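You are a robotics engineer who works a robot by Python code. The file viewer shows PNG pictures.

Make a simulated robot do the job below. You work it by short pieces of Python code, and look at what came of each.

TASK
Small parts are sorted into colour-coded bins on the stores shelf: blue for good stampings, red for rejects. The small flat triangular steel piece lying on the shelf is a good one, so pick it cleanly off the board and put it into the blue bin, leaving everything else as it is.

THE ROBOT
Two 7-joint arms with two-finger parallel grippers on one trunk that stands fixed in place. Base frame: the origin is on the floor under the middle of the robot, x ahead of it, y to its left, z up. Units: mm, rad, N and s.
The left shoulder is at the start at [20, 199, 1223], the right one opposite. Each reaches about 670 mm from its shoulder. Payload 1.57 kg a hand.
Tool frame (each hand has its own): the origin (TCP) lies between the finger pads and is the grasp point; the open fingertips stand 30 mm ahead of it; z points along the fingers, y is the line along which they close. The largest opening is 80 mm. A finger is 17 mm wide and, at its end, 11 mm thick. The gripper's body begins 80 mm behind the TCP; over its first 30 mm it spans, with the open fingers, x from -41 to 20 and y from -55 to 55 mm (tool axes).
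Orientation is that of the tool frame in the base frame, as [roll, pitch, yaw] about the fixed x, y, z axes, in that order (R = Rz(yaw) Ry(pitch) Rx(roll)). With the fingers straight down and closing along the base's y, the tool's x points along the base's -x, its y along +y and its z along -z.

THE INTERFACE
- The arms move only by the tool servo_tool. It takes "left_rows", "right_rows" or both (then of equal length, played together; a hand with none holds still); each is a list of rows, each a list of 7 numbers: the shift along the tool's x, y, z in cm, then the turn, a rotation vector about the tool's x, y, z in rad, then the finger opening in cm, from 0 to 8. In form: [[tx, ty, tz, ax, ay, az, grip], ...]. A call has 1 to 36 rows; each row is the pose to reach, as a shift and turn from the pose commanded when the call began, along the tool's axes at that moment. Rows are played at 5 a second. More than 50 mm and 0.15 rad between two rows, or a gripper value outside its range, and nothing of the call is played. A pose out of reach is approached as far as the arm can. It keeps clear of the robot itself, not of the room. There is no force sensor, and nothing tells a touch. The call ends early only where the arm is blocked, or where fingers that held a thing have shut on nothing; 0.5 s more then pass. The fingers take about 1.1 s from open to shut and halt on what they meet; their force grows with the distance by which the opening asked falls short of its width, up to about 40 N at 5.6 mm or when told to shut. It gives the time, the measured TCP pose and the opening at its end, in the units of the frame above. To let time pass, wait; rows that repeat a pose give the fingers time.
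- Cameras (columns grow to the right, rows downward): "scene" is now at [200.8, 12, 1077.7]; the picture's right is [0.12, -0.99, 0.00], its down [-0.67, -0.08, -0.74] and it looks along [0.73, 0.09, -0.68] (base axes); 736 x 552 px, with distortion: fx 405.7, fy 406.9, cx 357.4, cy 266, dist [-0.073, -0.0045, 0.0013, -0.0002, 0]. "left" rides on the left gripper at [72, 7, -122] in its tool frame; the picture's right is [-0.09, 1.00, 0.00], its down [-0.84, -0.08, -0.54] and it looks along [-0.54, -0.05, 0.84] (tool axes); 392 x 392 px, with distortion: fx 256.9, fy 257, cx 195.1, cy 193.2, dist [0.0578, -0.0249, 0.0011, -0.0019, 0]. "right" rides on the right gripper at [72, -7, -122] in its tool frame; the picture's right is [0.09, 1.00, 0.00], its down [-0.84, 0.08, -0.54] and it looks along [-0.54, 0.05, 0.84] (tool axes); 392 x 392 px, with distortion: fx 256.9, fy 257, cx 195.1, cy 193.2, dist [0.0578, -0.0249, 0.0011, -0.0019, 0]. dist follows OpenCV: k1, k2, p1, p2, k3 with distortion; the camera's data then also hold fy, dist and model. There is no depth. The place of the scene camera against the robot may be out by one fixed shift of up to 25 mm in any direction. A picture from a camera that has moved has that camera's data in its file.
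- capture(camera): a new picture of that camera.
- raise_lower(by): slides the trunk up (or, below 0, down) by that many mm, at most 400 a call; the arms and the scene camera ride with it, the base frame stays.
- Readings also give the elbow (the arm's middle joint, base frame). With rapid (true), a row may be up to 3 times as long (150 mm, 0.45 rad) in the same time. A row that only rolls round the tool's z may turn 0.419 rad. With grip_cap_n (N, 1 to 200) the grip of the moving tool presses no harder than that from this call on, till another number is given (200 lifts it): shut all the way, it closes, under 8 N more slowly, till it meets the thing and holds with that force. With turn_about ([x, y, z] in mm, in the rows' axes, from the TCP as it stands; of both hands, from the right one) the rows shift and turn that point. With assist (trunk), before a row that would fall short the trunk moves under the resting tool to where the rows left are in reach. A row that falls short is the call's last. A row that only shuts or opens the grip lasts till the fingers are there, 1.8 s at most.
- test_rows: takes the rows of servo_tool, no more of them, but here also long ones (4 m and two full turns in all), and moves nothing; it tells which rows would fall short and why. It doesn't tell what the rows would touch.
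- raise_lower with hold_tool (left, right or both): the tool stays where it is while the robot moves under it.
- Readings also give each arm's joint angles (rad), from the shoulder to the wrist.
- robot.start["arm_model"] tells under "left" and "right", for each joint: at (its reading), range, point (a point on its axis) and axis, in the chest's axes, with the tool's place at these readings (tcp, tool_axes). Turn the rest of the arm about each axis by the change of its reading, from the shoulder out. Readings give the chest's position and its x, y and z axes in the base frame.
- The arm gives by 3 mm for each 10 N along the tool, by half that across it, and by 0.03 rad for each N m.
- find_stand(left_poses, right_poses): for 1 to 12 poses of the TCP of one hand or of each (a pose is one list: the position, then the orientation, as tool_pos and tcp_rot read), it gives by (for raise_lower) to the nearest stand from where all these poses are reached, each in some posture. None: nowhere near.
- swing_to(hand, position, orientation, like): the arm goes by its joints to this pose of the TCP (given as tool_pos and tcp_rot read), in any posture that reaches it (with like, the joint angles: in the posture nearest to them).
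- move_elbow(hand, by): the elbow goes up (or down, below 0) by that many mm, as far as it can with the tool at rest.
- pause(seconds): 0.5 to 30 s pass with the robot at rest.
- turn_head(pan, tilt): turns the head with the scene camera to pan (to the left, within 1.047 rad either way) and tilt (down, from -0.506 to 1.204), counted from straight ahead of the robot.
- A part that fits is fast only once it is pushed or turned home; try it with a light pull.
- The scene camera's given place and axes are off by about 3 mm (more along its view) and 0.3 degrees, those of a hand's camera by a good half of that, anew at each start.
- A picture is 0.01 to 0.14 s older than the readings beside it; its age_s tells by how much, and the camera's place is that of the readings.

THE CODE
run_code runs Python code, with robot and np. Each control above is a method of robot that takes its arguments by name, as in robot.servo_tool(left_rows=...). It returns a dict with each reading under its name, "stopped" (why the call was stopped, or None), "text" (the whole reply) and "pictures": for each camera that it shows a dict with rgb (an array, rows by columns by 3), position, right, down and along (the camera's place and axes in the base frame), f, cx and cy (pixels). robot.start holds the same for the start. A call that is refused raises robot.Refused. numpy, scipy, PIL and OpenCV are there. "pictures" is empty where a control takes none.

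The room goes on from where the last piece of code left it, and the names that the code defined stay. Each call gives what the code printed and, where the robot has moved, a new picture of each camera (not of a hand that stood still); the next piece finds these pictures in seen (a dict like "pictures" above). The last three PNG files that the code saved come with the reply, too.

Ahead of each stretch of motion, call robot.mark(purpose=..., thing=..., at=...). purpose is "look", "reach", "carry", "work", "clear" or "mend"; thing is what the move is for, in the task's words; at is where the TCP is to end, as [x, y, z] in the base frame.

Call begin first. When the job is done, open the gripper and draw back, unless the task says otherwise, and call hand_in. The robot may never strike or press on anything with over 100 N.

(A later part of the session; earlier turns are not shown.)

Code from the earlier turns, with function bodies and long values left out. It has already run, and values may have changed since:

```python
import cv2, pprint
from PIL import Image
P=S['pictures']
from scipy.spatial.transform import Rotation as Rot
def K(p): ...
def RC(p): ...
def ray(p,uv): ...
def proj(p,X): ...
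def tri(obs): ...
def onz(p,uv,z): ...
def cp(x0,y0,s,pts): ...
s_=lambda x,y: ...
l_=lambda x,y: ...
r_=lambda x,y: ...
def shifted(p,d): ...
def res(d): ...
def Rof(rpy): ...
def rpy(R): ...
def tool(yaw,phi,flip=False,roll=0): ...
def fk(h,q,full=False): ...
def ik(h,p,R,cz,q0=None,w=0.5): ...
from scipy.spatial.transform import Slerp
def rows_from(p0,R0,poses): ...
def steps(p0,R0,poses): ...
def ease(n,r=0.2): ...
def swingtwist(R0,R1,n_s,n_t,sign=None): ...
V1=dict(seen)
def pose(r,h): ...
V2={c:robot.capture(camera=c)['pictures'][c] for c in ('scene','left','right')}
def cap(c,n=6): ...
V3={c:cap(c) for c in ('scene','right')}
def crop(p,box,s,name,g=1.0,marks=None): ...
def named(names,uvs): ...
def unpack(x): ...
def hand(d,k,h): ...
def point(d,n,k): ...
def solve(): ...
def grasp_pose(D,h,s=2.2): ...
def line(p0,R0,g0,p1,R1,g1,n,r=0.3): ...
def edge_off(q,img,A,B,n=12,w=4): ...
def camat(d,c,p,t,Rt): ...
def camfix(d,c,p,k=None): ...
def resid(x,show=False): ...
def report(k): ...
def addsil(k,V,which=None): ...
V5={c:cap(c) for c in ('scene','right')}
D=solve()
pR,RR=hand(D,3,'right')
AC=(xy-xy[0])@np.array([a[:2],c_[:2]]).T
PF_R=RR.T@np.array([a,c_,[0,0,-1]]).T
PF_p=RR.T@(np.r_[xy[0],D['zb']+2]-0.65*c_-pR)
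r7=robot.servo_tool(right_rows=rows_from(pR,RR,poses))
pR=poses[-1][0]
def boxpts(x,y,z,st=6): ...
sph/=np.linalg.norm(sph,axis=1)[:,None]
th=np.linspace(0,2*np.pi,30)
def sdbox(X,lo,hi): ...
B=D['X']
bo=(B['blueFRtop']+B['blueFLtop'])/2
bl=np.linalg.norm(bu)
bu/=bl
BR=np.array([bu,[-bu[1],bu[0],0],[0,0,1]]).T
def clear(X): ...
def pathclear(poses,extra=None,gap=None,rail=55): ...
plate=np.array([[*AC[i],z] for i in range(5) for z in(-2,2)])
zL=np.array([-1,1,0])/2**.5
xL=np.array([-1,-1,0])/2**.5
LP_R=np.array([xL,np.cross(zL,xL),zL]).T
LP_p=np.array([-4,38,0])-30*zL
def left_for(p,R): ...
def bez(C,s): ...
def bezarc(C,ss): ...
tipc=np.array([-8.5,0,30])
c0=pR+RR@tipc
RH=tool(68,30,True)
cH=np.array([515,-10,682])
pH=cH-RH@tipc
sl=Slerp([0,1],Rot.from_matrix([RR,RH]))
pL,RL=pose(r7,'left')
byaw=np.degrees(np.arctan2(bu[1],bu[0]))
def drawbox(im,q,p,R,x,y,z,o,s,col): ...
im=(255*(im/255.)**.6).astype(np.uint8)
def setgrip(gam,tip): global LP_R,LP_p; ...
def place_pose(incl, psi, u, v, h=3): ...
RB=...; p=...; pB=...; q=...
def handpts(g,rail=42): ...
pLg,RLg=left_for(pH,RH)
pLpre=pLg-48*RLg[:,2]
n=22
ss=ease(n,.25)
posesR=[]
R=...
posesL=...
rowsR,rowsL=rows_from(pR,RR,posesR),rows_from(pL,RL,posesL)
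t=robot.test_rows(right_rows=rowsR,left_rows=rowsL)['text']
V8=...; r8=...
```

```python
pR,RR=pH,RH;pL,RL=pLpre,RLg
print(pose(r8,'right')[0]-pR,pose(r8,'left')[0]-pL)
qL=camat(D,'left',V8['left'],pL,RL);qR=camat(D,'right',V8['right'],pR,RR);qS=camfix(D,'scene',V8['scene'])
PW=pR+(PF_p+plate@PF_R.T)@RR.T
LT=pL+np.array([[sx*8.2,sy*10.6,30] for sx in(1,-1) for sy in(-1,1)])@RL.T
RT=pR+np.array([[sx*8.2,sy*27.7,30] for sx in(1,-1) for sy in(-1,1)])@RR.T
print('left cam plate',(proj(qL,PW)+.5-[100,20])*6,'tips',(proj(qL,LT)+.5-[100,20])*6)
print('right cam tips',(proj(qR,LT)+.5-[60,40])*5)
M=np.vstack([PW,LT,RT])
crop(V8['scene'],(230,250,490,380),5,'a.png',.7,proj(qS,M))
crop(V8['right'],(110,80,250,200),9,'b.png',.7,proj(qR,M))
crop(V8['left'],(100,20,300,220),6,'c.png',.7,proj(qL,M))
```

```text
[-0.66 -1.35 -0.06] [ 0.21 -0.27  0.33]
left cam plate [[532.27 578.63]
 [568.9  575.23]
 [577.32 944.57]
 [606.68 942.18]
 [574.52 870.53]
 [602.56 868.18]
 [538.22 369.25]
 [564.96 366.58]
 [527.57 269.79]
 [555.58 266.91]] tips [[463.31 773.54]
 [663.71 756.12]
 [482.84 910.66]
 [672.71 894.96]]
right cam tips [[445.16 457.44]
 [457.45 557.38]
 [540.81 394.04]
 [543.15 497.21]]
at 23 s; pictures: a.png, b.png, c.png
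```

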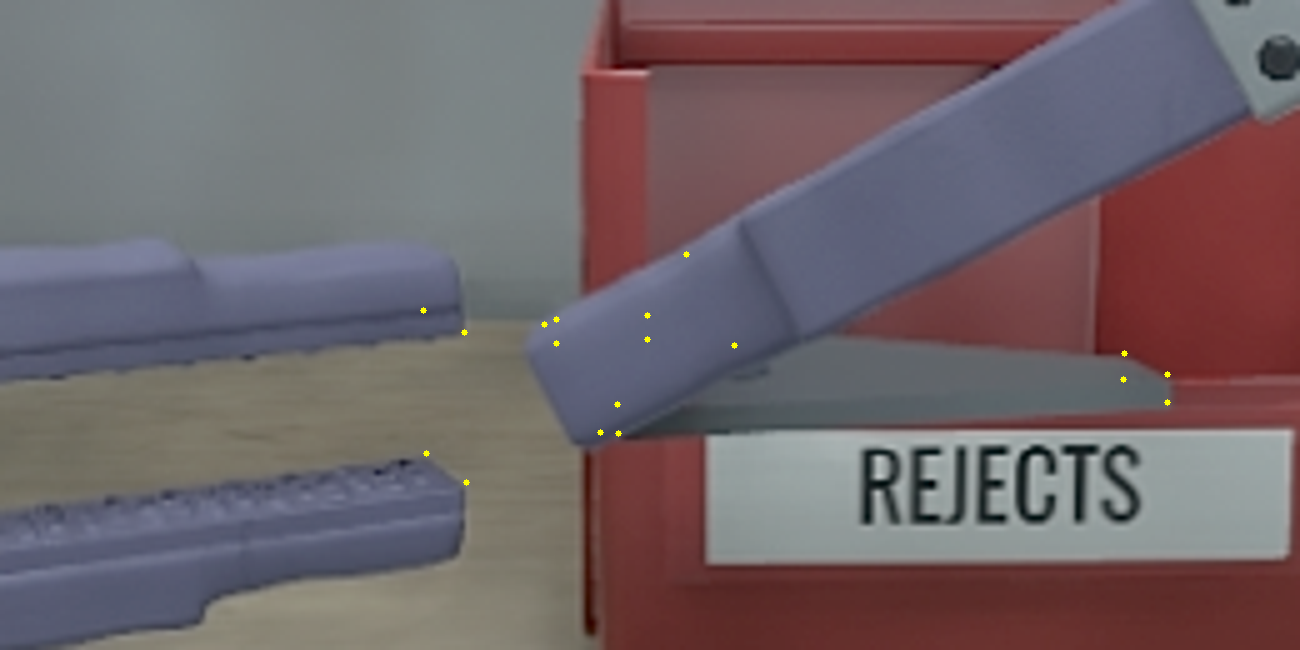

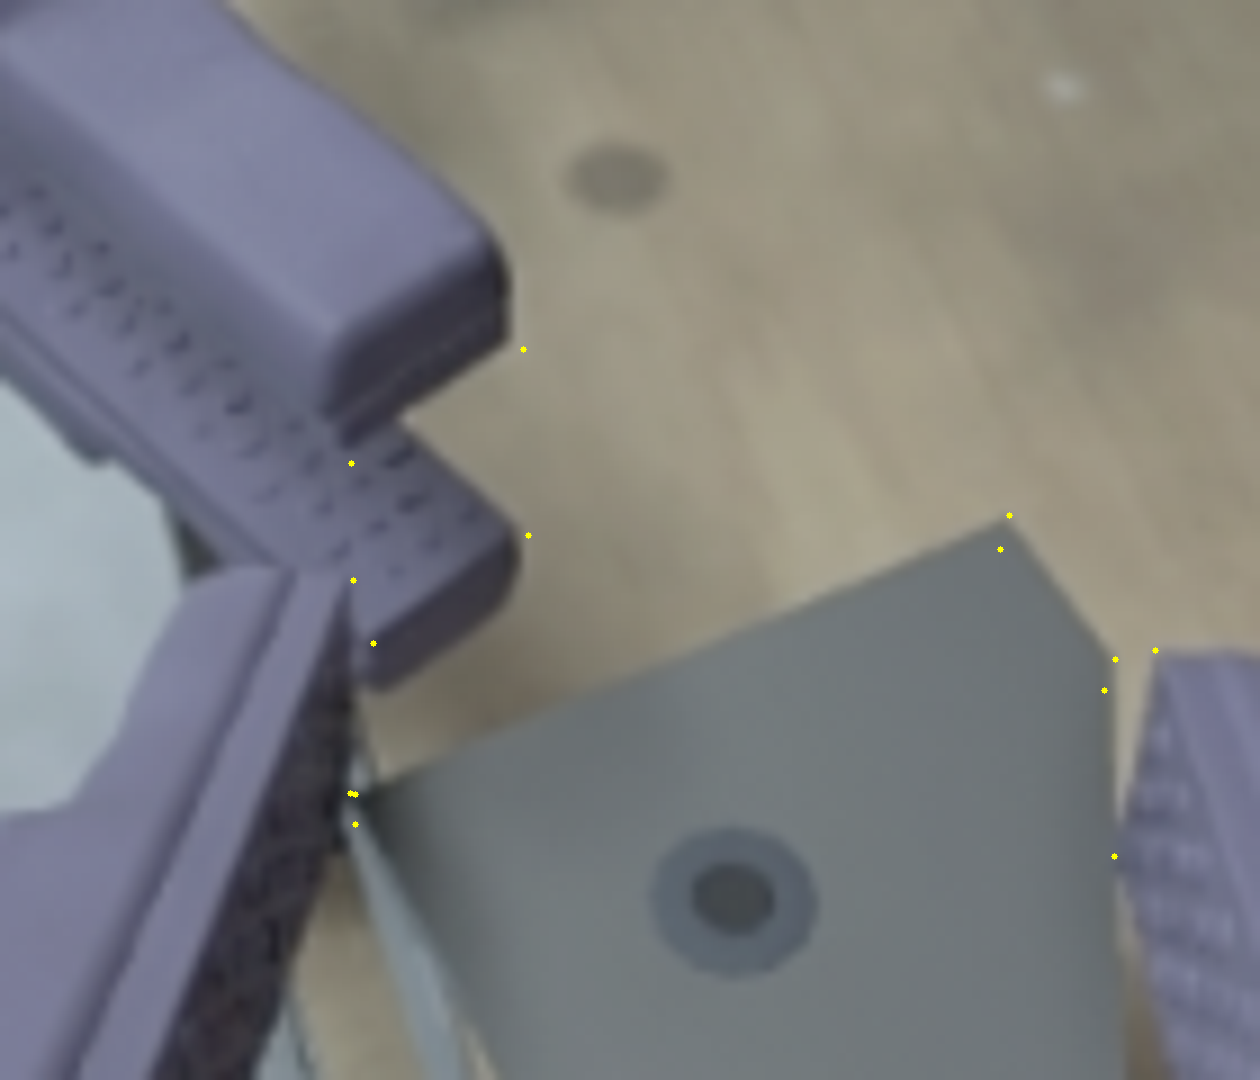

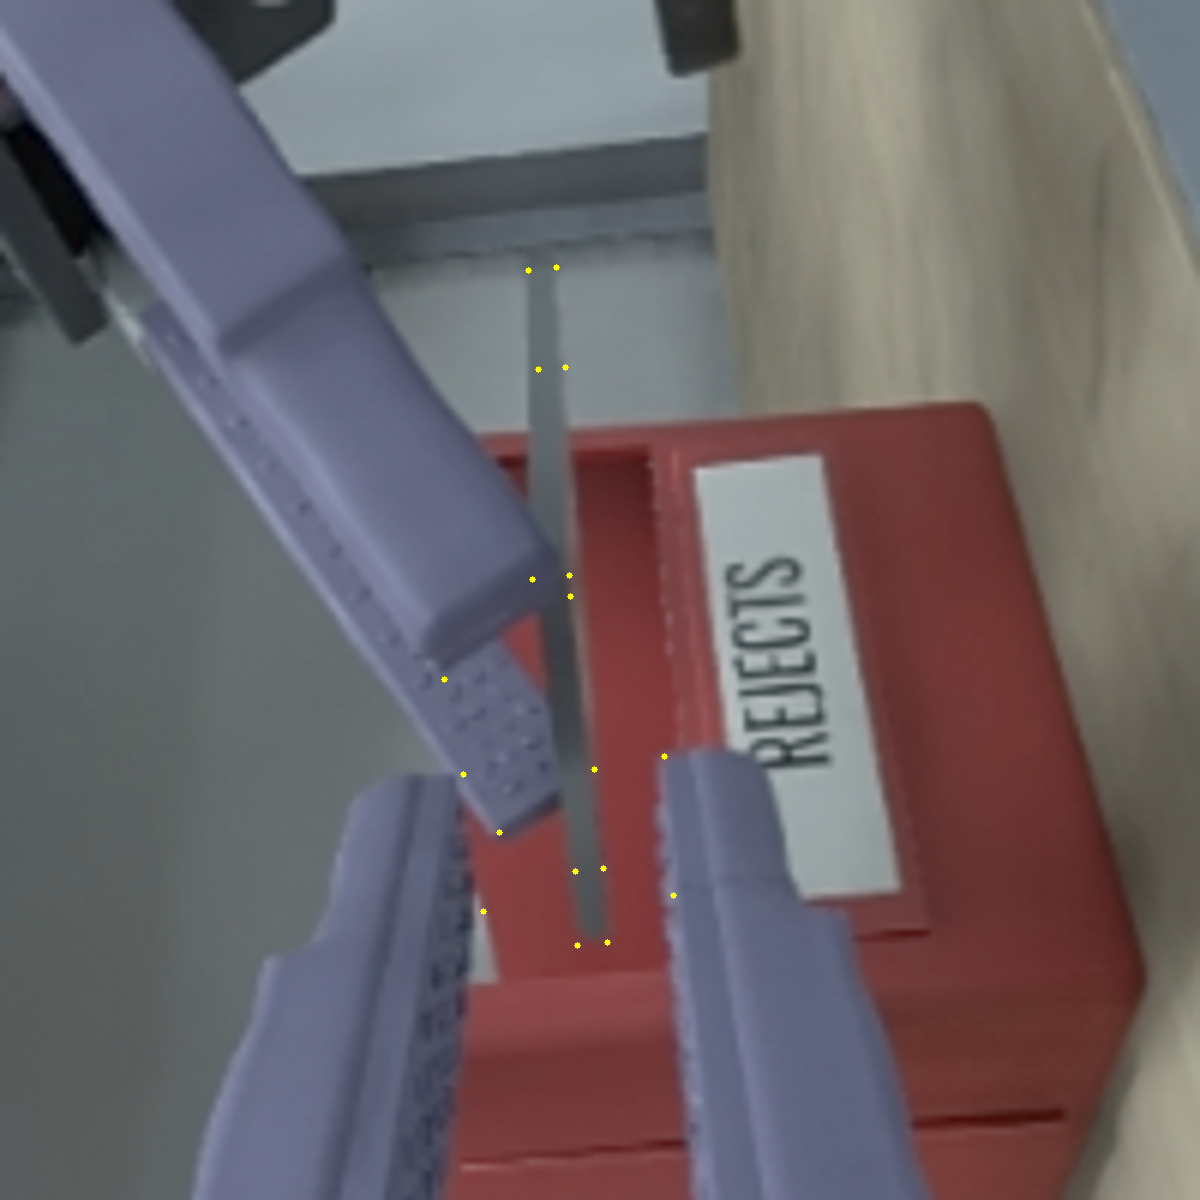

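```python
pL1=pL+RL@[0,0.3,49]
poses=line(pL,RL,2.0,pL1,RL,2.0,7)
poses=[(p,R,g) for (p,R,_),g in zip(poses,[2,2,2,1.4,1.4,1.4,1.4])]
rows=rows_from(pL,RL,poses)
t=robot.test_rows(left_rows=rows)['text'];print(t)
if 'every row' in t:
    robot.mark(purpose="reach",thing="triangular steel piece",at=[float(v) for v in pL1])
    r9=robot.servo_tool(left_rows=rows);print(r9['stopped'],r9['left_tool_pos'],pL1,r9['right_finger_gap'])
    pL=pL1
    if r9['stopped'] is None and np.linalg.norm(pose(r9,'left')[0]-pL)<3.5 and r9['right_finger_gap']>53:
        r10=robot.servo_tool(left_rows=[[0,0,0,0,0,0,0]]);print(r10['text'])
    V10={c:cap(c) for c in ('scene','right','left')}
    crop(V10['scene'],(230,250,490,380),5,'a.png',.7)
    crop(V10['right'],(60,40,290,300),5,'b.png',.7)
    crop(V10['left'],(100,20,300,220),6,'c.png',.7)
```

```text
every row is in reach
None [510.7, 5.3, 682.6] [510.7    5.7  683.88] 54.3
time: 25.8
left_tool_pos: [510.6, 5.4, 682.5]
left_tcp_rot: [-1.576, 0.0, -2.694]
left_finger_gap: 3.1
left_joint angles: [0.78, 0.213, -0.428, 1.051, 1.885, -0.885, 0.206]
left_elbow: [202.2, 238.7, 674.2]
right_tool_pos: [506.0, -31.5, 704.5]
right_tcp_rot: [-3.139, -1.044, 1.181]
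right_finger_gap: 54.3
right_joint angles: [1.182, 0.405, -0.817, 1.11, -1.487, 1.094, -0.78]
right_elbow: [236.6, -276.1, 754.5]
left joints allow a turn about the tool's z of: [3.142, -3.142]
trunk travel left (down, up): [-198.0, 1042.0]
chest position: [-0.1, 0.0, 824.6]
chest axes: [[1.0, 0.0, -0.0001], [0.0, 1.0, 0.0], [0.0001, 0.0, 1.0]]
head pan, tilt: [0.0, 0.101]
at 26 s; pictures: scene, left, a.png, b.png, c.png
```

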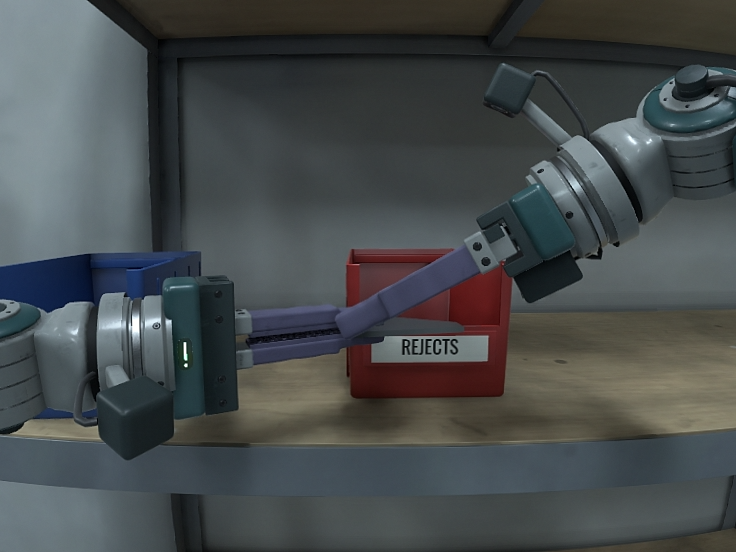

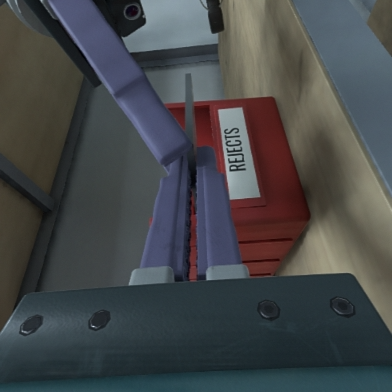

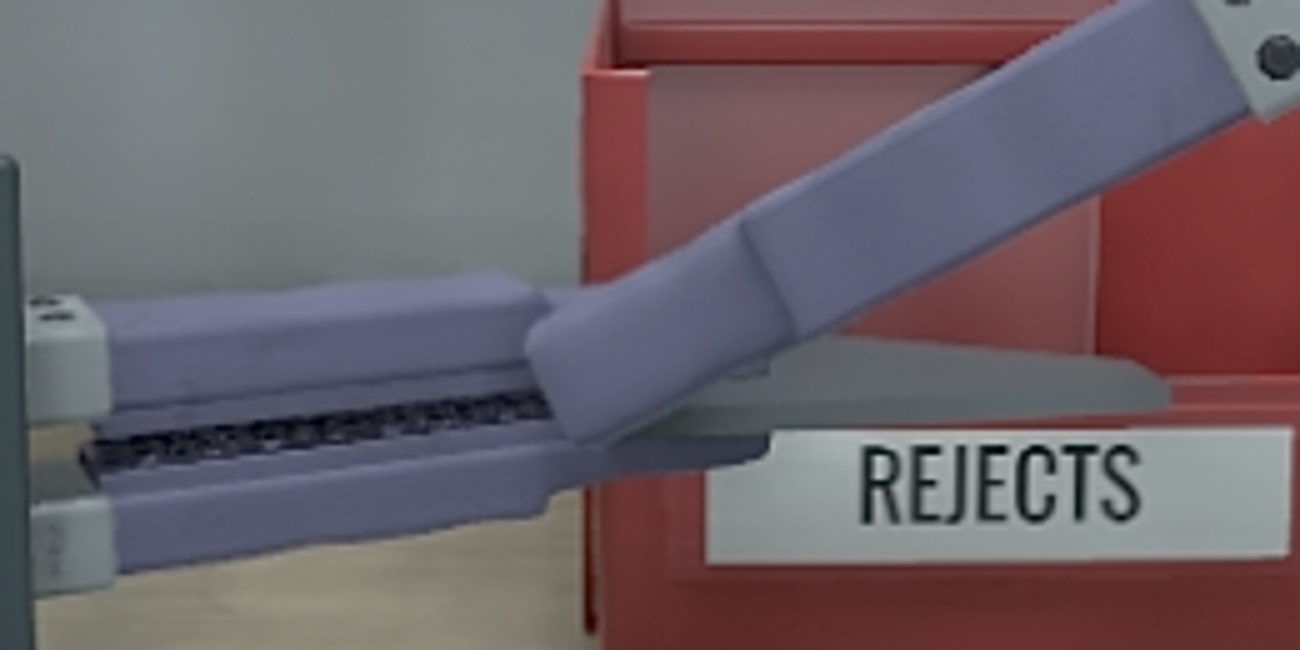

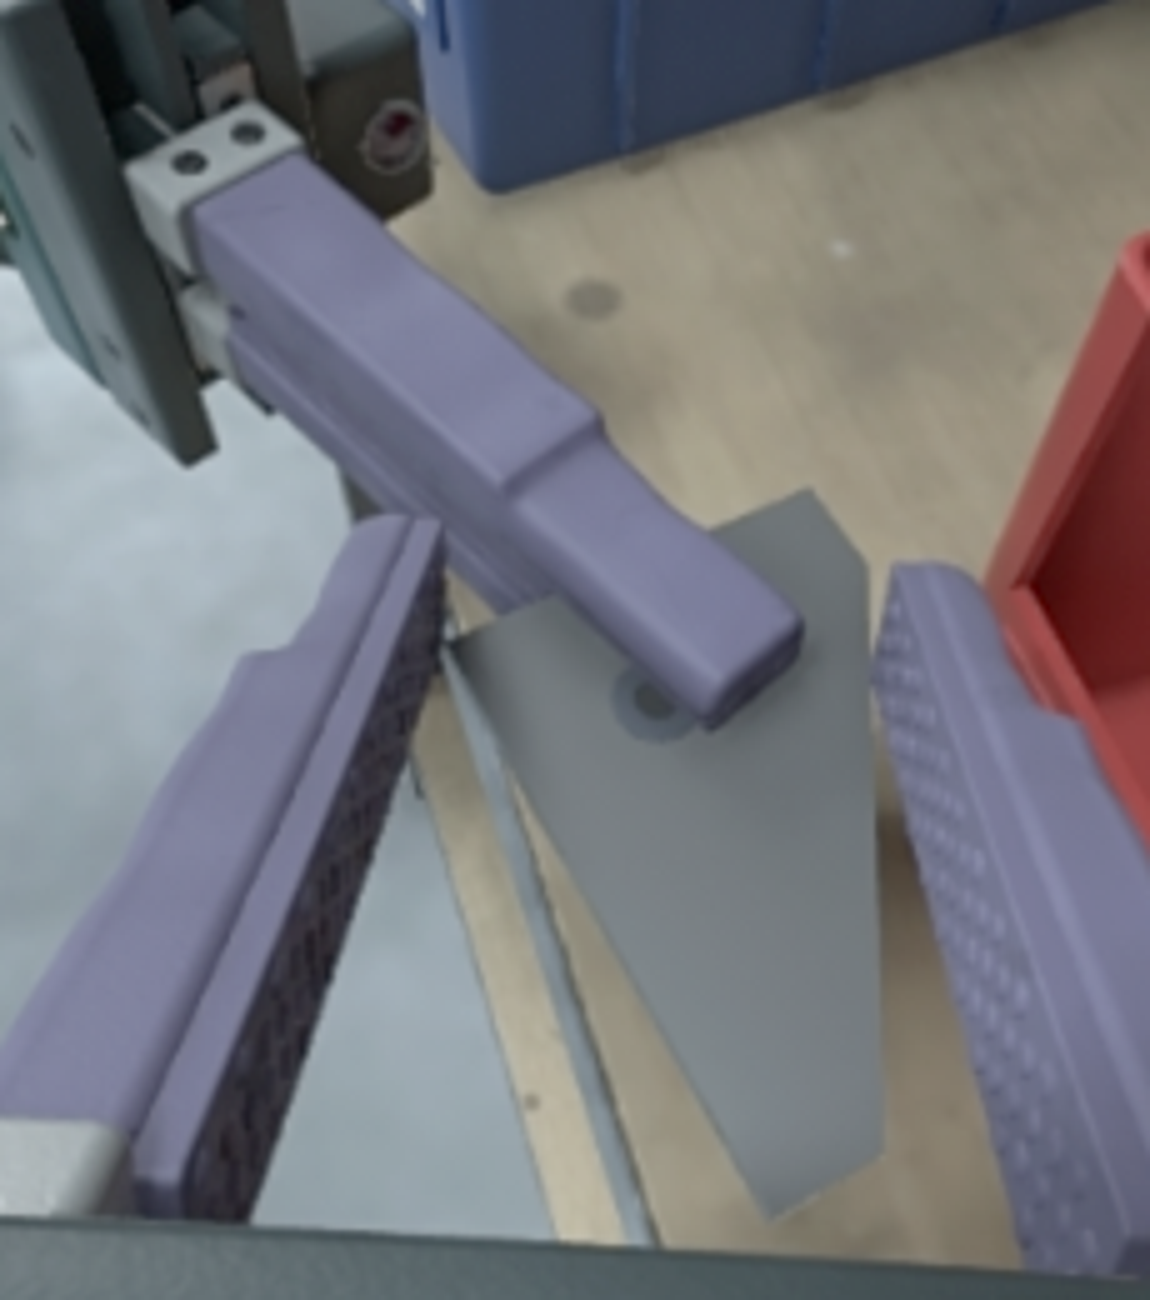

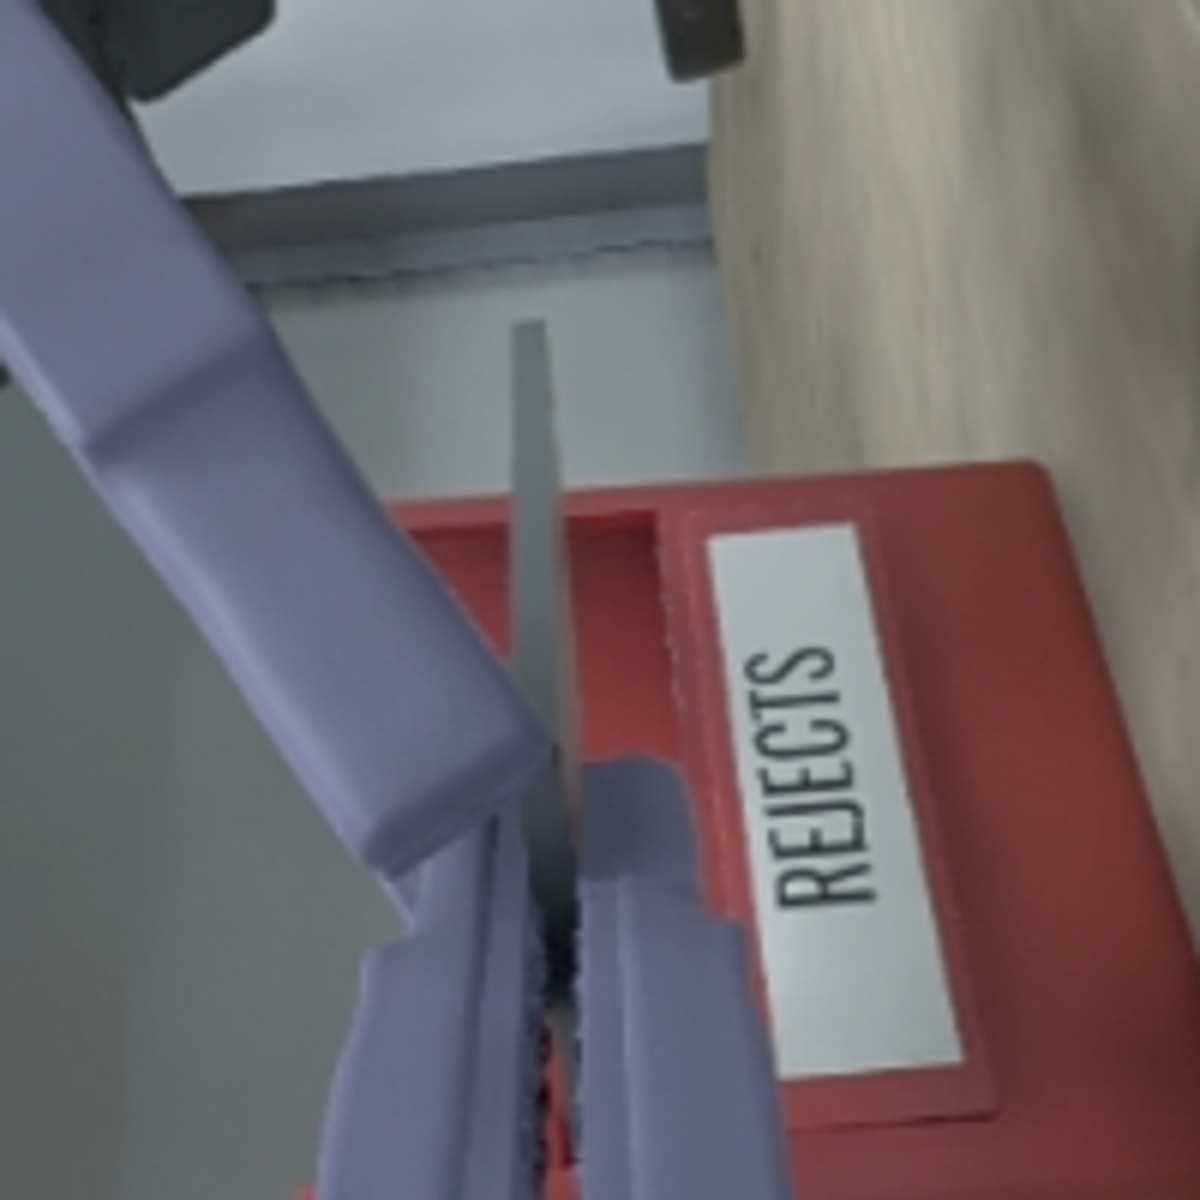

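```python
q0s,q0l=camfix(D,'scene',P['scene'],0),camfix(D,'left',P['left'],0)
X,e=tri([(q0s,s_(447,448)),(q0l,l_(648,643))]);print('floor corner',(X-bo)@BR,e)
for q,uv in ((q0s,s_(600,443)),(q0l,l_(480,676)),(q0l,l_(330,707))):
    o,d=ray(q,uv);o=(o-bo)@BR;d=d@BR;print([o+d*(u-o[0])/d[0] for u in (226,229)])
plL=(plate-LP_p)@LP_R
def lean_after(pB,RB,p,R,g):
    # least inclination the plate can fall to about its long edge before it meets the lower finger
    Rp=RB@LP_R.T;o=pB+RB@(LP_R.T@(np.array([0,54.75,2])-LP_p));a=Rp[:,0];up=np.array([0,0,1.]);sd=-Rp[:,1]*[1,1,0];sd/=np.linalg.norm(sd)
    F=p+np.vstack([boxpts((-8.5,8.5),(g/2,g/2+11),(-30,30),.7)])@R.T-o
    A,S_,U=F@a,F@sd,F@up;rr=np.hypot(S_,U);ext=np.where(A>0,54.75-A*46.3/30.3,54.75+A*43.4/66.8);m=(rr<ext)&(A<30.3)
    return round(float(np.degrees(np.arctan2(U,S_))[m].max()),1) if m.any() else 0, round(float(U.min()),1)
for incl in (72,68):
  for u in (80,88):
    pB,RB=place_pose(incl,0,u,8,3.5)
    print(incl,u,pathclear([(pB,RB,0)],plL),np.linalg.norm(pB-210*RB[:,2]-[20,199,824]).round(),((pB+plL@RB.T-bo)@BR)[::2].round().tolist())
    sd=-(RB@LP_R.T)[:,1]*[1,1,0];sd/=np.linalg.norm(sd)
    for g,sh in ((4,0),(20,0),(40,4),(56,12),(56,18),(56,24),(60,26)):
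        p=pB+sd*sh+[0,0,(g-4)/2*np.cos(np.radians(incl))]
        print('  ',g,sh,lean_after(pB,RB,p,RB,g),pathclear([(p,RB,g/10)]))
```

```text
floor corner [222.95  65.23   7.56] [0.4165464944715387, 0.4165464944713598]
[array([226.  ,  10.02,   4.23]), array([229.  ,  10.98,   1.76])]
[array([226.  ,  -1.36,   3.18]), array([229.  ,  -1.53,  -0.58])]
[array([226.  , -62.66,   3.02]), array([229.  , -63.24,  -0.75])]
72 80 {'board': 3.5, 'red': 188.5, 'post': 9.3, 'lip': 1.0, 'sideL': 7.5, 'sideR': 23.5} 420.0 [[73.0, -0.0, 57.0], [49.0, 23.0, 12.0], [62.0, 21.0, 5.0], [134.0, -4.0, 5.0], [141.0, -9.0, 16.0]]
   4 0 (72.0, 6.2) {'board': 9.5, 'red': 188.5, 'post': 9.3, 'lip': 1.0, 'sideL': 7.5, 'sideR': 23.5}
   20 0 (62.5, 6.2) {'board': 9.5, 'red': 189.1, 'post': 9.3, 'lip': -0.5, 'sideL': 7.5, 'sideR': 23.5}
   40 4 (47.3, 6.2) {'board': 9.5, 'red': 186.2, 'post': 13.3, 'lip': -3.0, 'sideL': 11.3, 'sideR': 19.7}
   56 12 (32.1, 6.2) {'board': 9.5, 'red': 179.3, 'post': 21.2, 'lip': -3.4, 'sideL': 18.8, 'sideR': 12.2}
   56 18 (23.7, 6.2) {'board': 9.5, 'red': 173.7, 'post': 27.1, 'lip': -3.0, 'sideL': 24.6, 'sideR': 7.1}
   56 24 (13.6, 6.2) {'board': 9.5, 'red': 168.1, 'post': 33.0, 'lip': -3.5, 'sideL': 30.5, 'sideR': 4.3}
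   60 26 (0, 6.2) {'board': 9.5, 'red': 166.5, 'post': 33.6, 'lip': -3.0, 'sideL': 32.5, 'sideR': 1.2}
72 88 {'board': 3.5, 'red': 189.8, 'post': 8.0, 'lip': 4.9, 'sideL': 7.5, 'sideR': 23.5} 428.0 [[81.0, -0.0, 57.0], [57.0, 23.0, 12.0], [70.0, 21.0, 5.0], [142.0, -4.0, 5.0], [149.0, -9.0, 16.0]]
   4 0 (72.0, 6.2) {'board': 9.5, 'red': 189.8, 'post': 8.0, 'lip': 4.9, 'sideL': 7.5, 'sideR': 23.5}
   20 0 (62.5, 6.2) {'board': 9.5, 'red': 190.4, 'post': 8.0, 'lip': 3.1, 'sideL': 7.5, 'sideR': 23.5}
   40 4 (47.3, 6.2) {'board': 9.5, 'red': 187.4, 'post': 11.9, 'lip': 1.5, 'sideL': 11.3, 'sideR': 19.7}
   56 12 (32.1, 6.2) {'board': 9.5, 'red': 180.6, 'post': 19.8, 'lip': -0.5, 'sideL': 18.8, 'sideR': 12.1}
   56 18 (23.7, 6.2) {'board': 9.5, 'red': 175.0, 'post': 25.7, 'lip': -2.0, 'sideL': 24.5, 'sideR': 6.5}
   56 24 (13.6, 6.2) {'board': 9.5, 'red': 169.3, 'post': 31.7, 'lip': -3.1, 'sideL': 30.2, 'sideR': 0.8}
   60 26 (0, 6.2) {'board': 9.5, 'red': 167.7, 'post': 32.9, 'lip': -2.3, 'sideL': 32.1, 'sideR': -1.1}
68 80 {'board': 3.5, 'red': 179.4, 'post': 9.4, 'lip': -1.4, 'sideL': 7.7, 'sideR': 21.5} 416.0 [[71.0, -2.0, 56.0], [50.0, 25.0, 13.0], [63.0, 23.0, 5.0], [134.0, -6.0, 5.0], [140.0, -13.0, 16.0]]
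   4 0 (68.0, 5.2) {'board': 8.5, 'red': 179.4, 'post': 9.4, 'lip': -1.4, 'sideL': 7.7, 'sideR': 21.5}
   20 0 (58.9, 5.2) {'board': 8.5, 'red': 180.1, 'post': 9.4, 'lip': -3.2, 'sideL': 7.7, 'sideR': 23.4}
   40 4 (44.9, 5.2) {'board': 8.5, 'red': 177.3, 'post': 13.3, 'lip': -3.5, 'sideL': 11.4, 'sideR': 20.3}
   56 12 (30.1, 5.2) {'board': 8.5, 'red': 170.7, 'post': 21.1, 'lip': -3.5, 'sideL': 18.8, 'sideR': 14.2}
   56 18 (22.0, 5.2) {'board': 8.5, 'red': 165.2, 'post': 26.9, 'lip': -3.4, 'sideL': 24.5, 'sideR': 11.3}
   56 24 (12.8, 5.2) {'board': 8.5, 'red': 159.8, 'post': 32.8, 'lip': -3.1, 'sideL': 30.2, 'sideR': 6.6}
   60 26 (0, 5.2) {'board': 8.5, 'red': 158.2, 'post': 34.3, 'lip': -3.3, 'sideL': 32.2, 'sideR': 3.1}
68 88 {'board': 3.5, 'red': 180.5, 'post': 8.0, 'lip': 1.5, 'sideL': 7.7, 'sideR': 22.8} 424.0 [[79.0, -2.0, 56.0], [58.0, 25.0, 13.0], [71.0, 23.0, 5.0], [142.0, -6.0, 5.0], [148.0, -13.0, 16.0]]
   4 0 (68.0, 5.2) {'board': 8.5, 'red': 180.5, 'post': 8.0, 'lip': 1.5, 'sideL': 7.7, 'sideR': 22.8}
   20 0 (58.9, 5.2) {'board': 8.5, 'red': 181.2, 'post': 8.0, 'lip': 0.3, 'sideL': 7.7, 'sideR': 23.7}
   40 4 (44.9, 5.2) {'board': 8.5, 'red': 178.4, 'post': 11.9, 'lip': -1.4, 'sideL': 11.4, 'sideR': 20.0}
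   56 12 (30.1, 5.2) {'board': 8.5, 'red': 171.7, 'post': 19.7, 'lip': -3.1, 'sideL': 18.8, 'sideR': 12.6}
   56 18 (22.0, 5.2) {'board': 8.5, 'red': 166.2, 'post': 25.6, 'lip': -3.3, 'sideL': 24.3, 'sideR': 7.1}
   56 24 (12.8, 5.2) {'board': 8.5, 'red': 160.6, 'post': 31.4, 'lip': -3.2, 'sideL': 29.9, 'sideR': 3.5}
   60 26 (0, 5.2) {'board': 8.5, 'red': 159.0, 'post': 33.4, 'lip': -3.5, 'sideL': 31.7, 'sideR': 2.3}
at 26 s; pictures: none, as the robot has not moved
```

```python
q3=camfix(D,'scene',V3['scene'],1)
mk=proj(q3,[bo+BR@v for v in ([0,-62,70],[0,0,70],[0,30,70],[0,-62,123],[0,-73,123],[0,-73,0],[0,0,0])])
crop(V3['scene'],(0,240,220,430),5,'a.png',.6,mk)
def clear(X):
    Y=(X-bo)@BR
    return dict(board=sdbox(X,[493,-750,555],[940,345,D['zb']]),red=sdbox(X,[574,-147,598],[812,5,724]),post=sdbox(X,[488,305,0],[535,350,2000]),
      lip=sdbox(Y,[-2,-74,0],[3,74,71]),sideL=min(sdbox(Y,[0,70,0],[230,75,125]),sdbox(Y,[-1,62,0],[3,74,125])),sideR=min(sdbox(Y,[0,-75,0],[230,-70,125]),sdbox(Y,[-1,-74,0],[3,-62,125])))
def place_pose(incl,psi,u,v,h=3,dp=0):
    i=np.radians(incl);a=np.array([-1,0,0.]);c=np.array([0,np.cos(i),-np.sin(i)]);Rp=Rot.from_rotvec([0,np.radians(dp),0]).as_matrix()@np.array([a,c,np.cross(a,c)]).T
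    R=Rp@LP_R;yaw=np.arctan2(R[1,2],R[0,2]);R=Rot.from_rotvec([0,0,np.radians(byaw+psi)-yaw]).as_matrix()@R
    p=bo+BR@[u,v,0]-30*R[:,2];p[2]+=D['zb']+h-(p+plL@R.T)[:,2].min();return p,R
for incl in (74,78):
 for dp in (0,3):
  for u in (88,96,102):
    pB,RB=place_pose(incl,4,u,10,3.5,dp)
    sd=-BR[:,1];p=pB+sd*8+[0,0,24*np.cos(np.radians(incl))]
    ch=[(pB-100*RB[:,2]+[0,0,20],RB,0),(pB,RB,0)]
    print(incl,dp,u,np.linalg.norm(pB-210*RB[:,2]-[20,199,824]).round(),pathclear([(pB,RB,0)]),pathclear([(p,RB,5.2)]),robot.test_rows(left_rows=rows_from(pL,RL,ch))['text'][:110])
```

```text
74 0 88 431.0 {'board': 10.0, 'red': 194.9, 'post': 12.2, 'lip': 8.2, 'sideL': 11.4, 'sideR': 19.1} {'board': 10.0, 'red': 189.1, 'post': 20.0, 'lip': 5.6, 'sideL': 19.4, 'sideR': 11.2} every row is in reach
74 0 96 439.0 {'board': 10.0, 'red': 196.2, 'post': 10.8, 'lip': 2.7, 'sideL': 12.0, 'sideR': 18.7} {'board': 10.0, 'red': 190.0, 'post': 18.7, 'lip': 8.6, 'sideL': 19.9, 'sideR': 11.3} every row is in reach
74 0 102 445.0 {'board': 10.0, 'red': 197.2, 'post': 10.4, 'lip': 0.2, 'sideL': 12.4, 'sideR': 18.6} {'board': 10.0, 'red': 189.8, 'post': 18.3, 'lip': 4.5, 'sideL': 20.4, 'sideR': 12.1} every row is in reach
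74 3 88 439.0 {'board': 13.2, 'red': 195.6, 'post': 11.0, 'lip': 12.0, 'sideL': 11.3, 'sideR': 19.3} {'board': 13.2, 'red': 190.0, 'post': 18.9, 'lip': 12.3, 'sideL': 19.3, 'sideR': 12.0} every row is in reach
74 3 96 447.0 {'board': 13.2, 'red': 196.9, 'post': 9.9, 'lip': 7.6, 'sideL': 12.0, 'sideR': 19.7} {'board': 13.2, 'red': 190.5, 'post': 17.9, 'lip': 12.9, 'sideL': 19.9, 'sideR': 14.0} every row is in reach
74 3 102 452.0 {'board': 13.2, 'red': 197.9, 'post': 10.4, 'lip': 4.1, 'sideL': 12.8, 'sideR': 21.1} {'board': 13.2, 'red': 190.5, 'post': 18.3, 'lip': 9.0, 'sideL': 21.2, 'sideR': 15.6} every row is in reach
78 0 88 434.0 {'board': 10.9, 'red': 198.9, 'post': 13.0, 'lip': 8.7, 'sideL': 11.8, 'sideR': 19.7} {'board': 10.9, 'red': 191.0, 'post': 20.9, 'lip': 9.7, 'sideL': 19.7, 'sideR': 12.1} every row is in reach
78 0 96 441.0 {'board': 10.9, 'red': 198.5, 'post': 11.6, 'lip': 4.8, 'sideL': 12.3, 'sideR': 19.8} {'board': 10.9, 'red': 190.8, 'post': 19.5, 'lip': 7.8, 'sideL': 20.3, 'sideR': 13.6} every row is in reach
78 0 102 447.0 {'board': 10.9, 'red': 198.4, 'post': 10.8, 'lip': 0.5, 'sideL': 12.8, 'sideR': 21.0} {'board': 10.9, 'red': 190.7, 'post': 18.8, 'lip': 4.2, 'sideL': 20.7, 'sideR': 14.1} every row is in reach
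78 3 88 442.0 {'board': 14.1, 'red': 199.1, 'post': 11.8, 'lip': 13.9, 'sideL': 11.7, 'sideR': 20.9} {'board': 14.1, 'red': 191.4, 'post': 19.7, 'lip': 16.3, 'sideL': 19.6, 'sideR': 14.5} every row is in reach
78 3 96 450.0 {'board': 14.1, 'red': 199.1, 'post': 10.5, 'lip': 8.9, 'sideL': 12.2, 'sideR': 22.4} {'board': 14.1, 'red': 191.4, 'post': 18.4, 'lip': 12.3, 'sideL': 20.1, 'sideR': 15.8} every row is in reach
78 3 102 456.0 {'board': 14.1, 'red': 199.2, 'post': 10.6, 'lip': 4.7, 'sideL': 12.8, 'sideR': 23.7} {'board': 14.1, 'red': 191.6, 'post': 18.6, 'lip': 9.4, 'sideL': 20.8, 'sideR': 17.0} every row is in reach
at 26 s; pictures: scene, a.png
```

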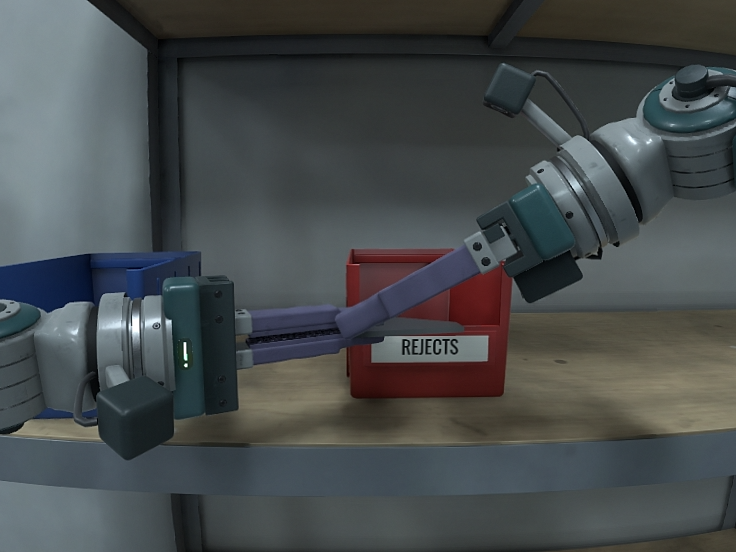

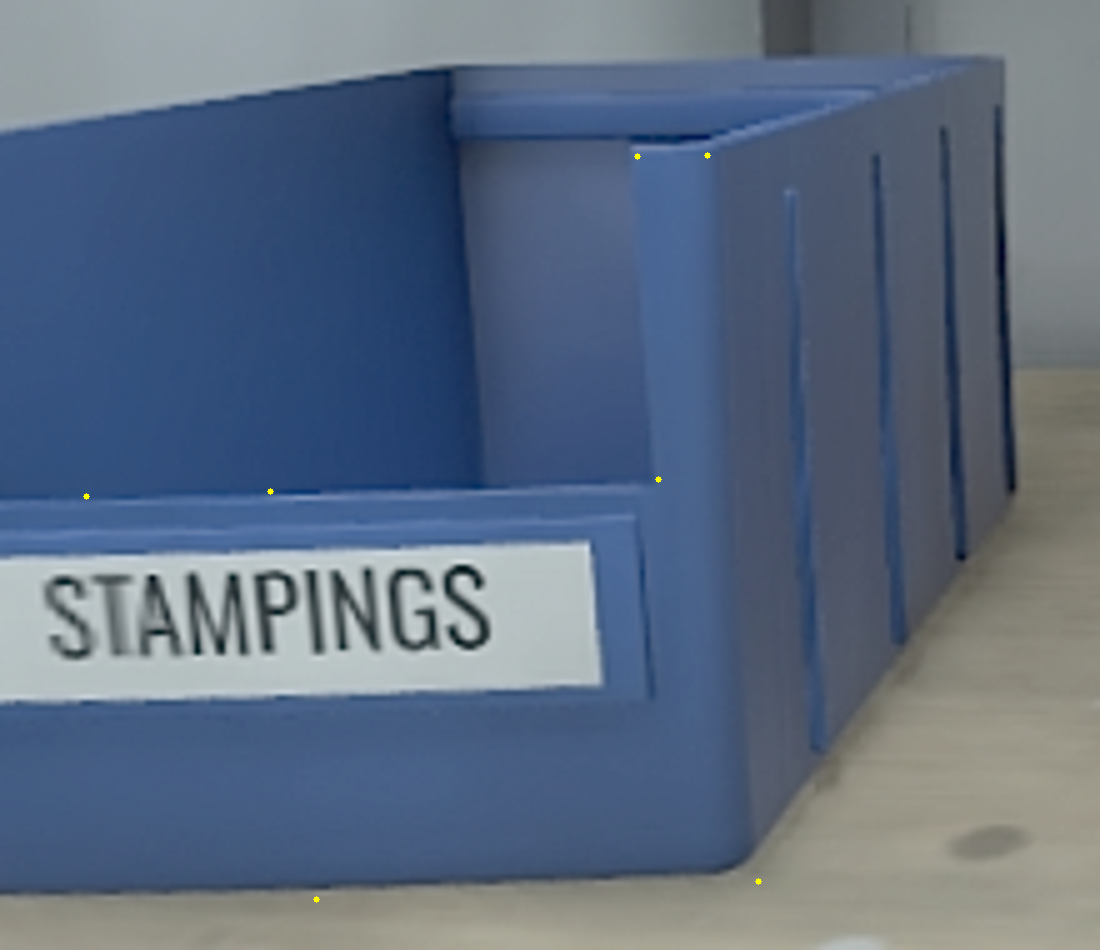

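```python
pRend=np.array([445.,-125,755])
posesR=[(pR,RR,6.8)]+[(p,RR,g) for p,g in zip(bezarc([pR,pR-60*RR[:,2]+[0,0,10],pRend],ease(10,.35)),[6.8]*4+[7.4]+[8]*5)]
print(pathclear(posesR))
rows=rows_from(pR,RR,posesR);t=robot.test_rows(right_rows=rows)['text'];print(t)
if 'every row' in t:
    robot.mark(purpose="clear",thing="triangular steel piece",at=[float(v) for v in pRend])
    r11=robot.servo_tool(right_rows=rows);print(r11['text']);pR=pRend
pB,RB=place_pose(76,4,87,10,3.5,2)
tip=np.array([0,0,30.]);t0=pL+RL@tip;tB=pB+RB@tip;tpre=tB+BR@[-8,-4,28]
n=28;ss=ease(n,.25);posesL=[]
for s,cc in zip(ss,bezarc([t0,[515,60,775],tB+BR@[-55,-8,235],tpre],ss)):
    f=np.sin(min(1,s/.8)*np.pi/2)**1.15;R=swingtwist(RL,RB,f,f);posesL.append((cc-R@tip,R,0))
print(steps(pL,RL,posesL),pathclear(posesL,plL))
print(robot.test_rows(left_rows=rows_from(pL,RL,posesL+[(pB,RB,0)]))['text'])
q=r11['left_joint angles']
for i,(p,R,g) in enumerate(posesL+[(pB,RB,0)]):
    q,e=ik('left',p,R,824,q)
    if i%2==0: print(q,round(e,1),fk('left',q,True)[2][3]+[0,0,824],p-210*R[:,2],p+R@tip)
```

```text
{'board': 83.3, 'red': 14.1, 'post': 290.5, 'lip': 167.2, 'sideL': 290.3, 'sideR': 165.2}
every row is in reach
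time: 28.8
left_tool_pos: [510.6, 5.3, 682.5]
left_tcp_rot: [-1.576, 0.0, -2.694]
left_finger_gap: 2.6
left_joint angles: [0.78, 0.213, -0.428, 1.051, 1.883, -0.885, 0.206]
left_elbow: [202.2, 238.7, 674.2]
right_tool_pos: [445.2, -125.1, 754.8]
right_tcp_rot: [3.139, -1.043, 1.186]
right_finger_gap: 79.9
right_joint angles: [1.11, 0.798, -0.672, 1.503, -1.316, 1.244, -0.668]
right_elbow: [187.1, -358.3, 762.0]
right joints allow a turn about the tool's z of: [3.84, -2.269]
trunk travel left (down, up): [-198.0, 1042.0]
chest position: [-0.2, -0.1, 824.6]
chest axes: [[1.0, 0.0, -0.0001], [0.0, 1.0, 0.0], [0.0001, 0.0, 1.0]]
head pan, tilt: [0.0, 0.101]
(np.float64(19.259236192590542), 0.20376827145379925) {'board': 31.5, 'red': 27.7, 'post': 17.2, 'lip': 28.6, 'sideL': 15.4, 'sideR': 19.6}
every row is in reach
[ 0.77  0.22 -0.43  1.07  1.88 -0.88  0.23] 0.0 [201.84 240.95 672.08] [419.07 195.62 685.69] [523.59 -20.43 684.9 ]
[ 0.77  0.29 -0.47  1.2   1.81 -0.81  0.45] 0.0 [198.29 255.49 672.6 ] [411.22 199.26 703.05] [522.99 -12.89 692.91]
[ 0.79  0.42 -0.56  1.42  1.6  -0.72  0.99] 0.0 [195.38 283.42 682.55] [394.57 203.49 740.63] [522.56   3.09 708.06]
[ 0.86  0.5  -0.57  1.63  1.21 -0.85  1.77] 0.0 [198.9  301.35 699.87] [373.34 203.25 796.84] [523.54  28.93 728.63]
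[ 0.99  0.49 -0.54  1.72  0.95 -1.17  2.37] 0.0 [213.82 299.8  723.19] [358.57 195.24 855.82] [526.8   61.37 749.17]
[ 1.14  0.44 -0.55  1.69  0.82 -1.45  2.76] 0.0 [231.09 288.49 751.01] [356.14 184.12 902.53] [532.2   95.91 765.34]
[ 1.25  0.37 -0.54  1.57  0.68 -1.66  3.  ] 0.0 [243.65 272.16 773.73] [364.65 176.09 933.81] [539.8  132.2  775.71]
[ 1.26  0.19 -0.33  1.43  0.35 -1.82  3.  ] 0.0 [253.   234.63 775.54] [380.77 175.76 947.88] [549.8  169.27 777.64]
[ 1.27  0.1  -0.21  1.29  0.11 -1.81  3.  ] 0.0 [255.47 217.62 778.01] [400.21 183.72 943.52] [562.01 204.14 767.43]
[ 1.25  0.07 -0.12  1.19 -0.02 -1.72  3.  ] 0.0 [254.6  213.02 772.28] [418.11 196.38 922.21] [574.95 231.51 743.97]
[ 1.19  0.09 -0.1   1.13 -0.03 -1.61  3.  ] 0.0 [251.03 218.74 759.62] [430.9  210.92 890.29] [586.74 248.77 711.73]
[ 1.14  0.11 -0.09  1.08 -0.02 -1.5   2.99] 0.0 [247.16 222.17 748.04] [439.65 219.04 859.51] [595.49 256.89 680.96]
[ 1.11  0.11 -0.09  1.04 -0.02 -1.43  3.  ] 0.0 [244.68 222.97 741.23] [444.85 221.93 838.3 ] [600.69 259.78 659.75]
[ 1.1   0.11 -0.09  1.01 -0.02 -1.39  3.  ] 0.0 [243.55 223.   738.24] [447.28 222.76 827.59] [603.12 260.61 649.03]
[ 1.08  0.12 -0.09  0.91 -0.02 -1.27  3.  ] 0.0 [241.82 224.08 734.13] [454.8  228.13 798.25] [610.64 265.98 619.69]
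at 29 s; pictures: scene, right
```

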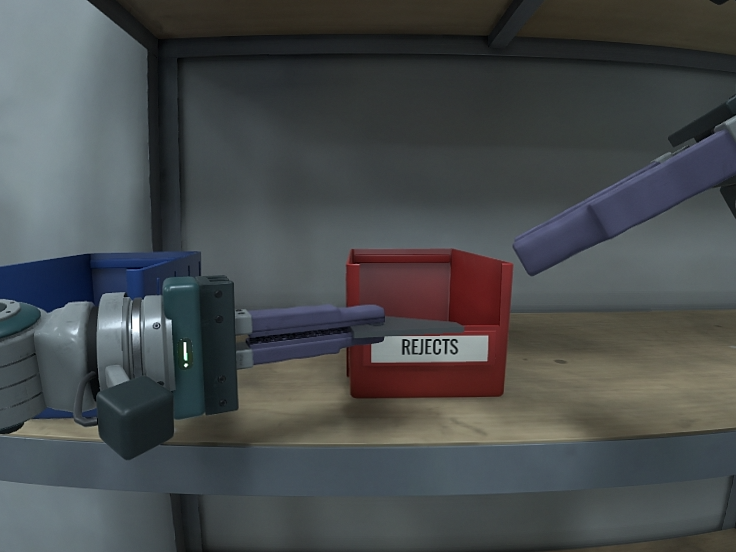

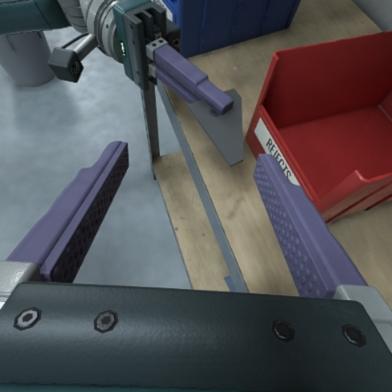

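```python
n=30;ss=ease(n,.25);fs=np.r_[ease(23,.25),np.ones(n-23)];ft=np.r_[ease(27,.3),np.ones(n-27)]
posesL=[]
for f,f2,cc in zip(fs,ft,bezarc([t0,[512,60,775],tB+BR@[-55,-8,235],tpre],ss)):
    R=swingtwist(RL,RB,f,f2);posesL.append((cc-R@tip,R,0))
st=steps(pL,RL,posesL);cl=pathclear(posesL,plL);print(st,cl)
rows=rows_from(pL,RL,posesL)
t=robot.test_rows(left_rows=rows+rows_from(pL,RL,[(pB,RB,0)]))['text'];print(t)
if 'every row' in t and st[1]<.15 and min(cl.values())>12:
    robot.mark(purpose="carry",thing="triangular steel piece",at=[float(v) for v in pB])
    r12=robot.servo_tool(left_rows=rows);print(r12['text']);pL,RL=posesL[-1][:2];print(pL)
    V12={c:cap(c) for c in ('scene','right','left')}
    crop(V12['scene'],(0,130,240,430),4,'a.png',.6)
    crop(V12['left'],(0,0,392,392),3,'c.png',.6)
    crop(V12['right'],(0,0,392,200),3,'b.png',.6)
```

```text
(np.float64(17.910254450391935), 0.12987428213221158) {'board': 31.5, 'red': 27.8, 'post': 17.2, 'lip': 28.6, 'sideL': 15.4, 'sideR': 19.6}
every row is in reach
time: 35.2
left_tool_pos: [582.7, 254.6, 669.6]
left_tcp_rot: [-2.829, -0.675, -0.244]
left_finger_gap: 2.6
left_joint angles: [1.084, 0.07, -0.012, 1.023, -0.087, -1.384, 2.953]
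left_elbow: [240.4, 216.0, 733.5]
right_tool_pos: [445.2, -124.9, 754.6]
right_tcp_rot: [3.141, -1.043, 1.186]
right_finger_gap: 79.9
right_joint angles: [1.115, 0.796, -0.672, 1.501, -1.316, 1.246, -0.667]
right_elbow: [189.0, -355.9, 764.9]
left joints allow a turn about the tool's z of: [6.283, -0.349]
trunk travel left (down, up): [-198.0, 1042.0]
chest position: [-0.2, -0.1, 823.6]
chest axes: [[1.0, 0.0, -0.0002], [0.0, 1.0, -0.0001], [0.0002, 0.0001, 1.0]]
head pan, tilt: [0.0, 0.101]
[583.94 255.96 670.01]
at 35 s; pictures: scene, left, a.png, c.png, b.png
```

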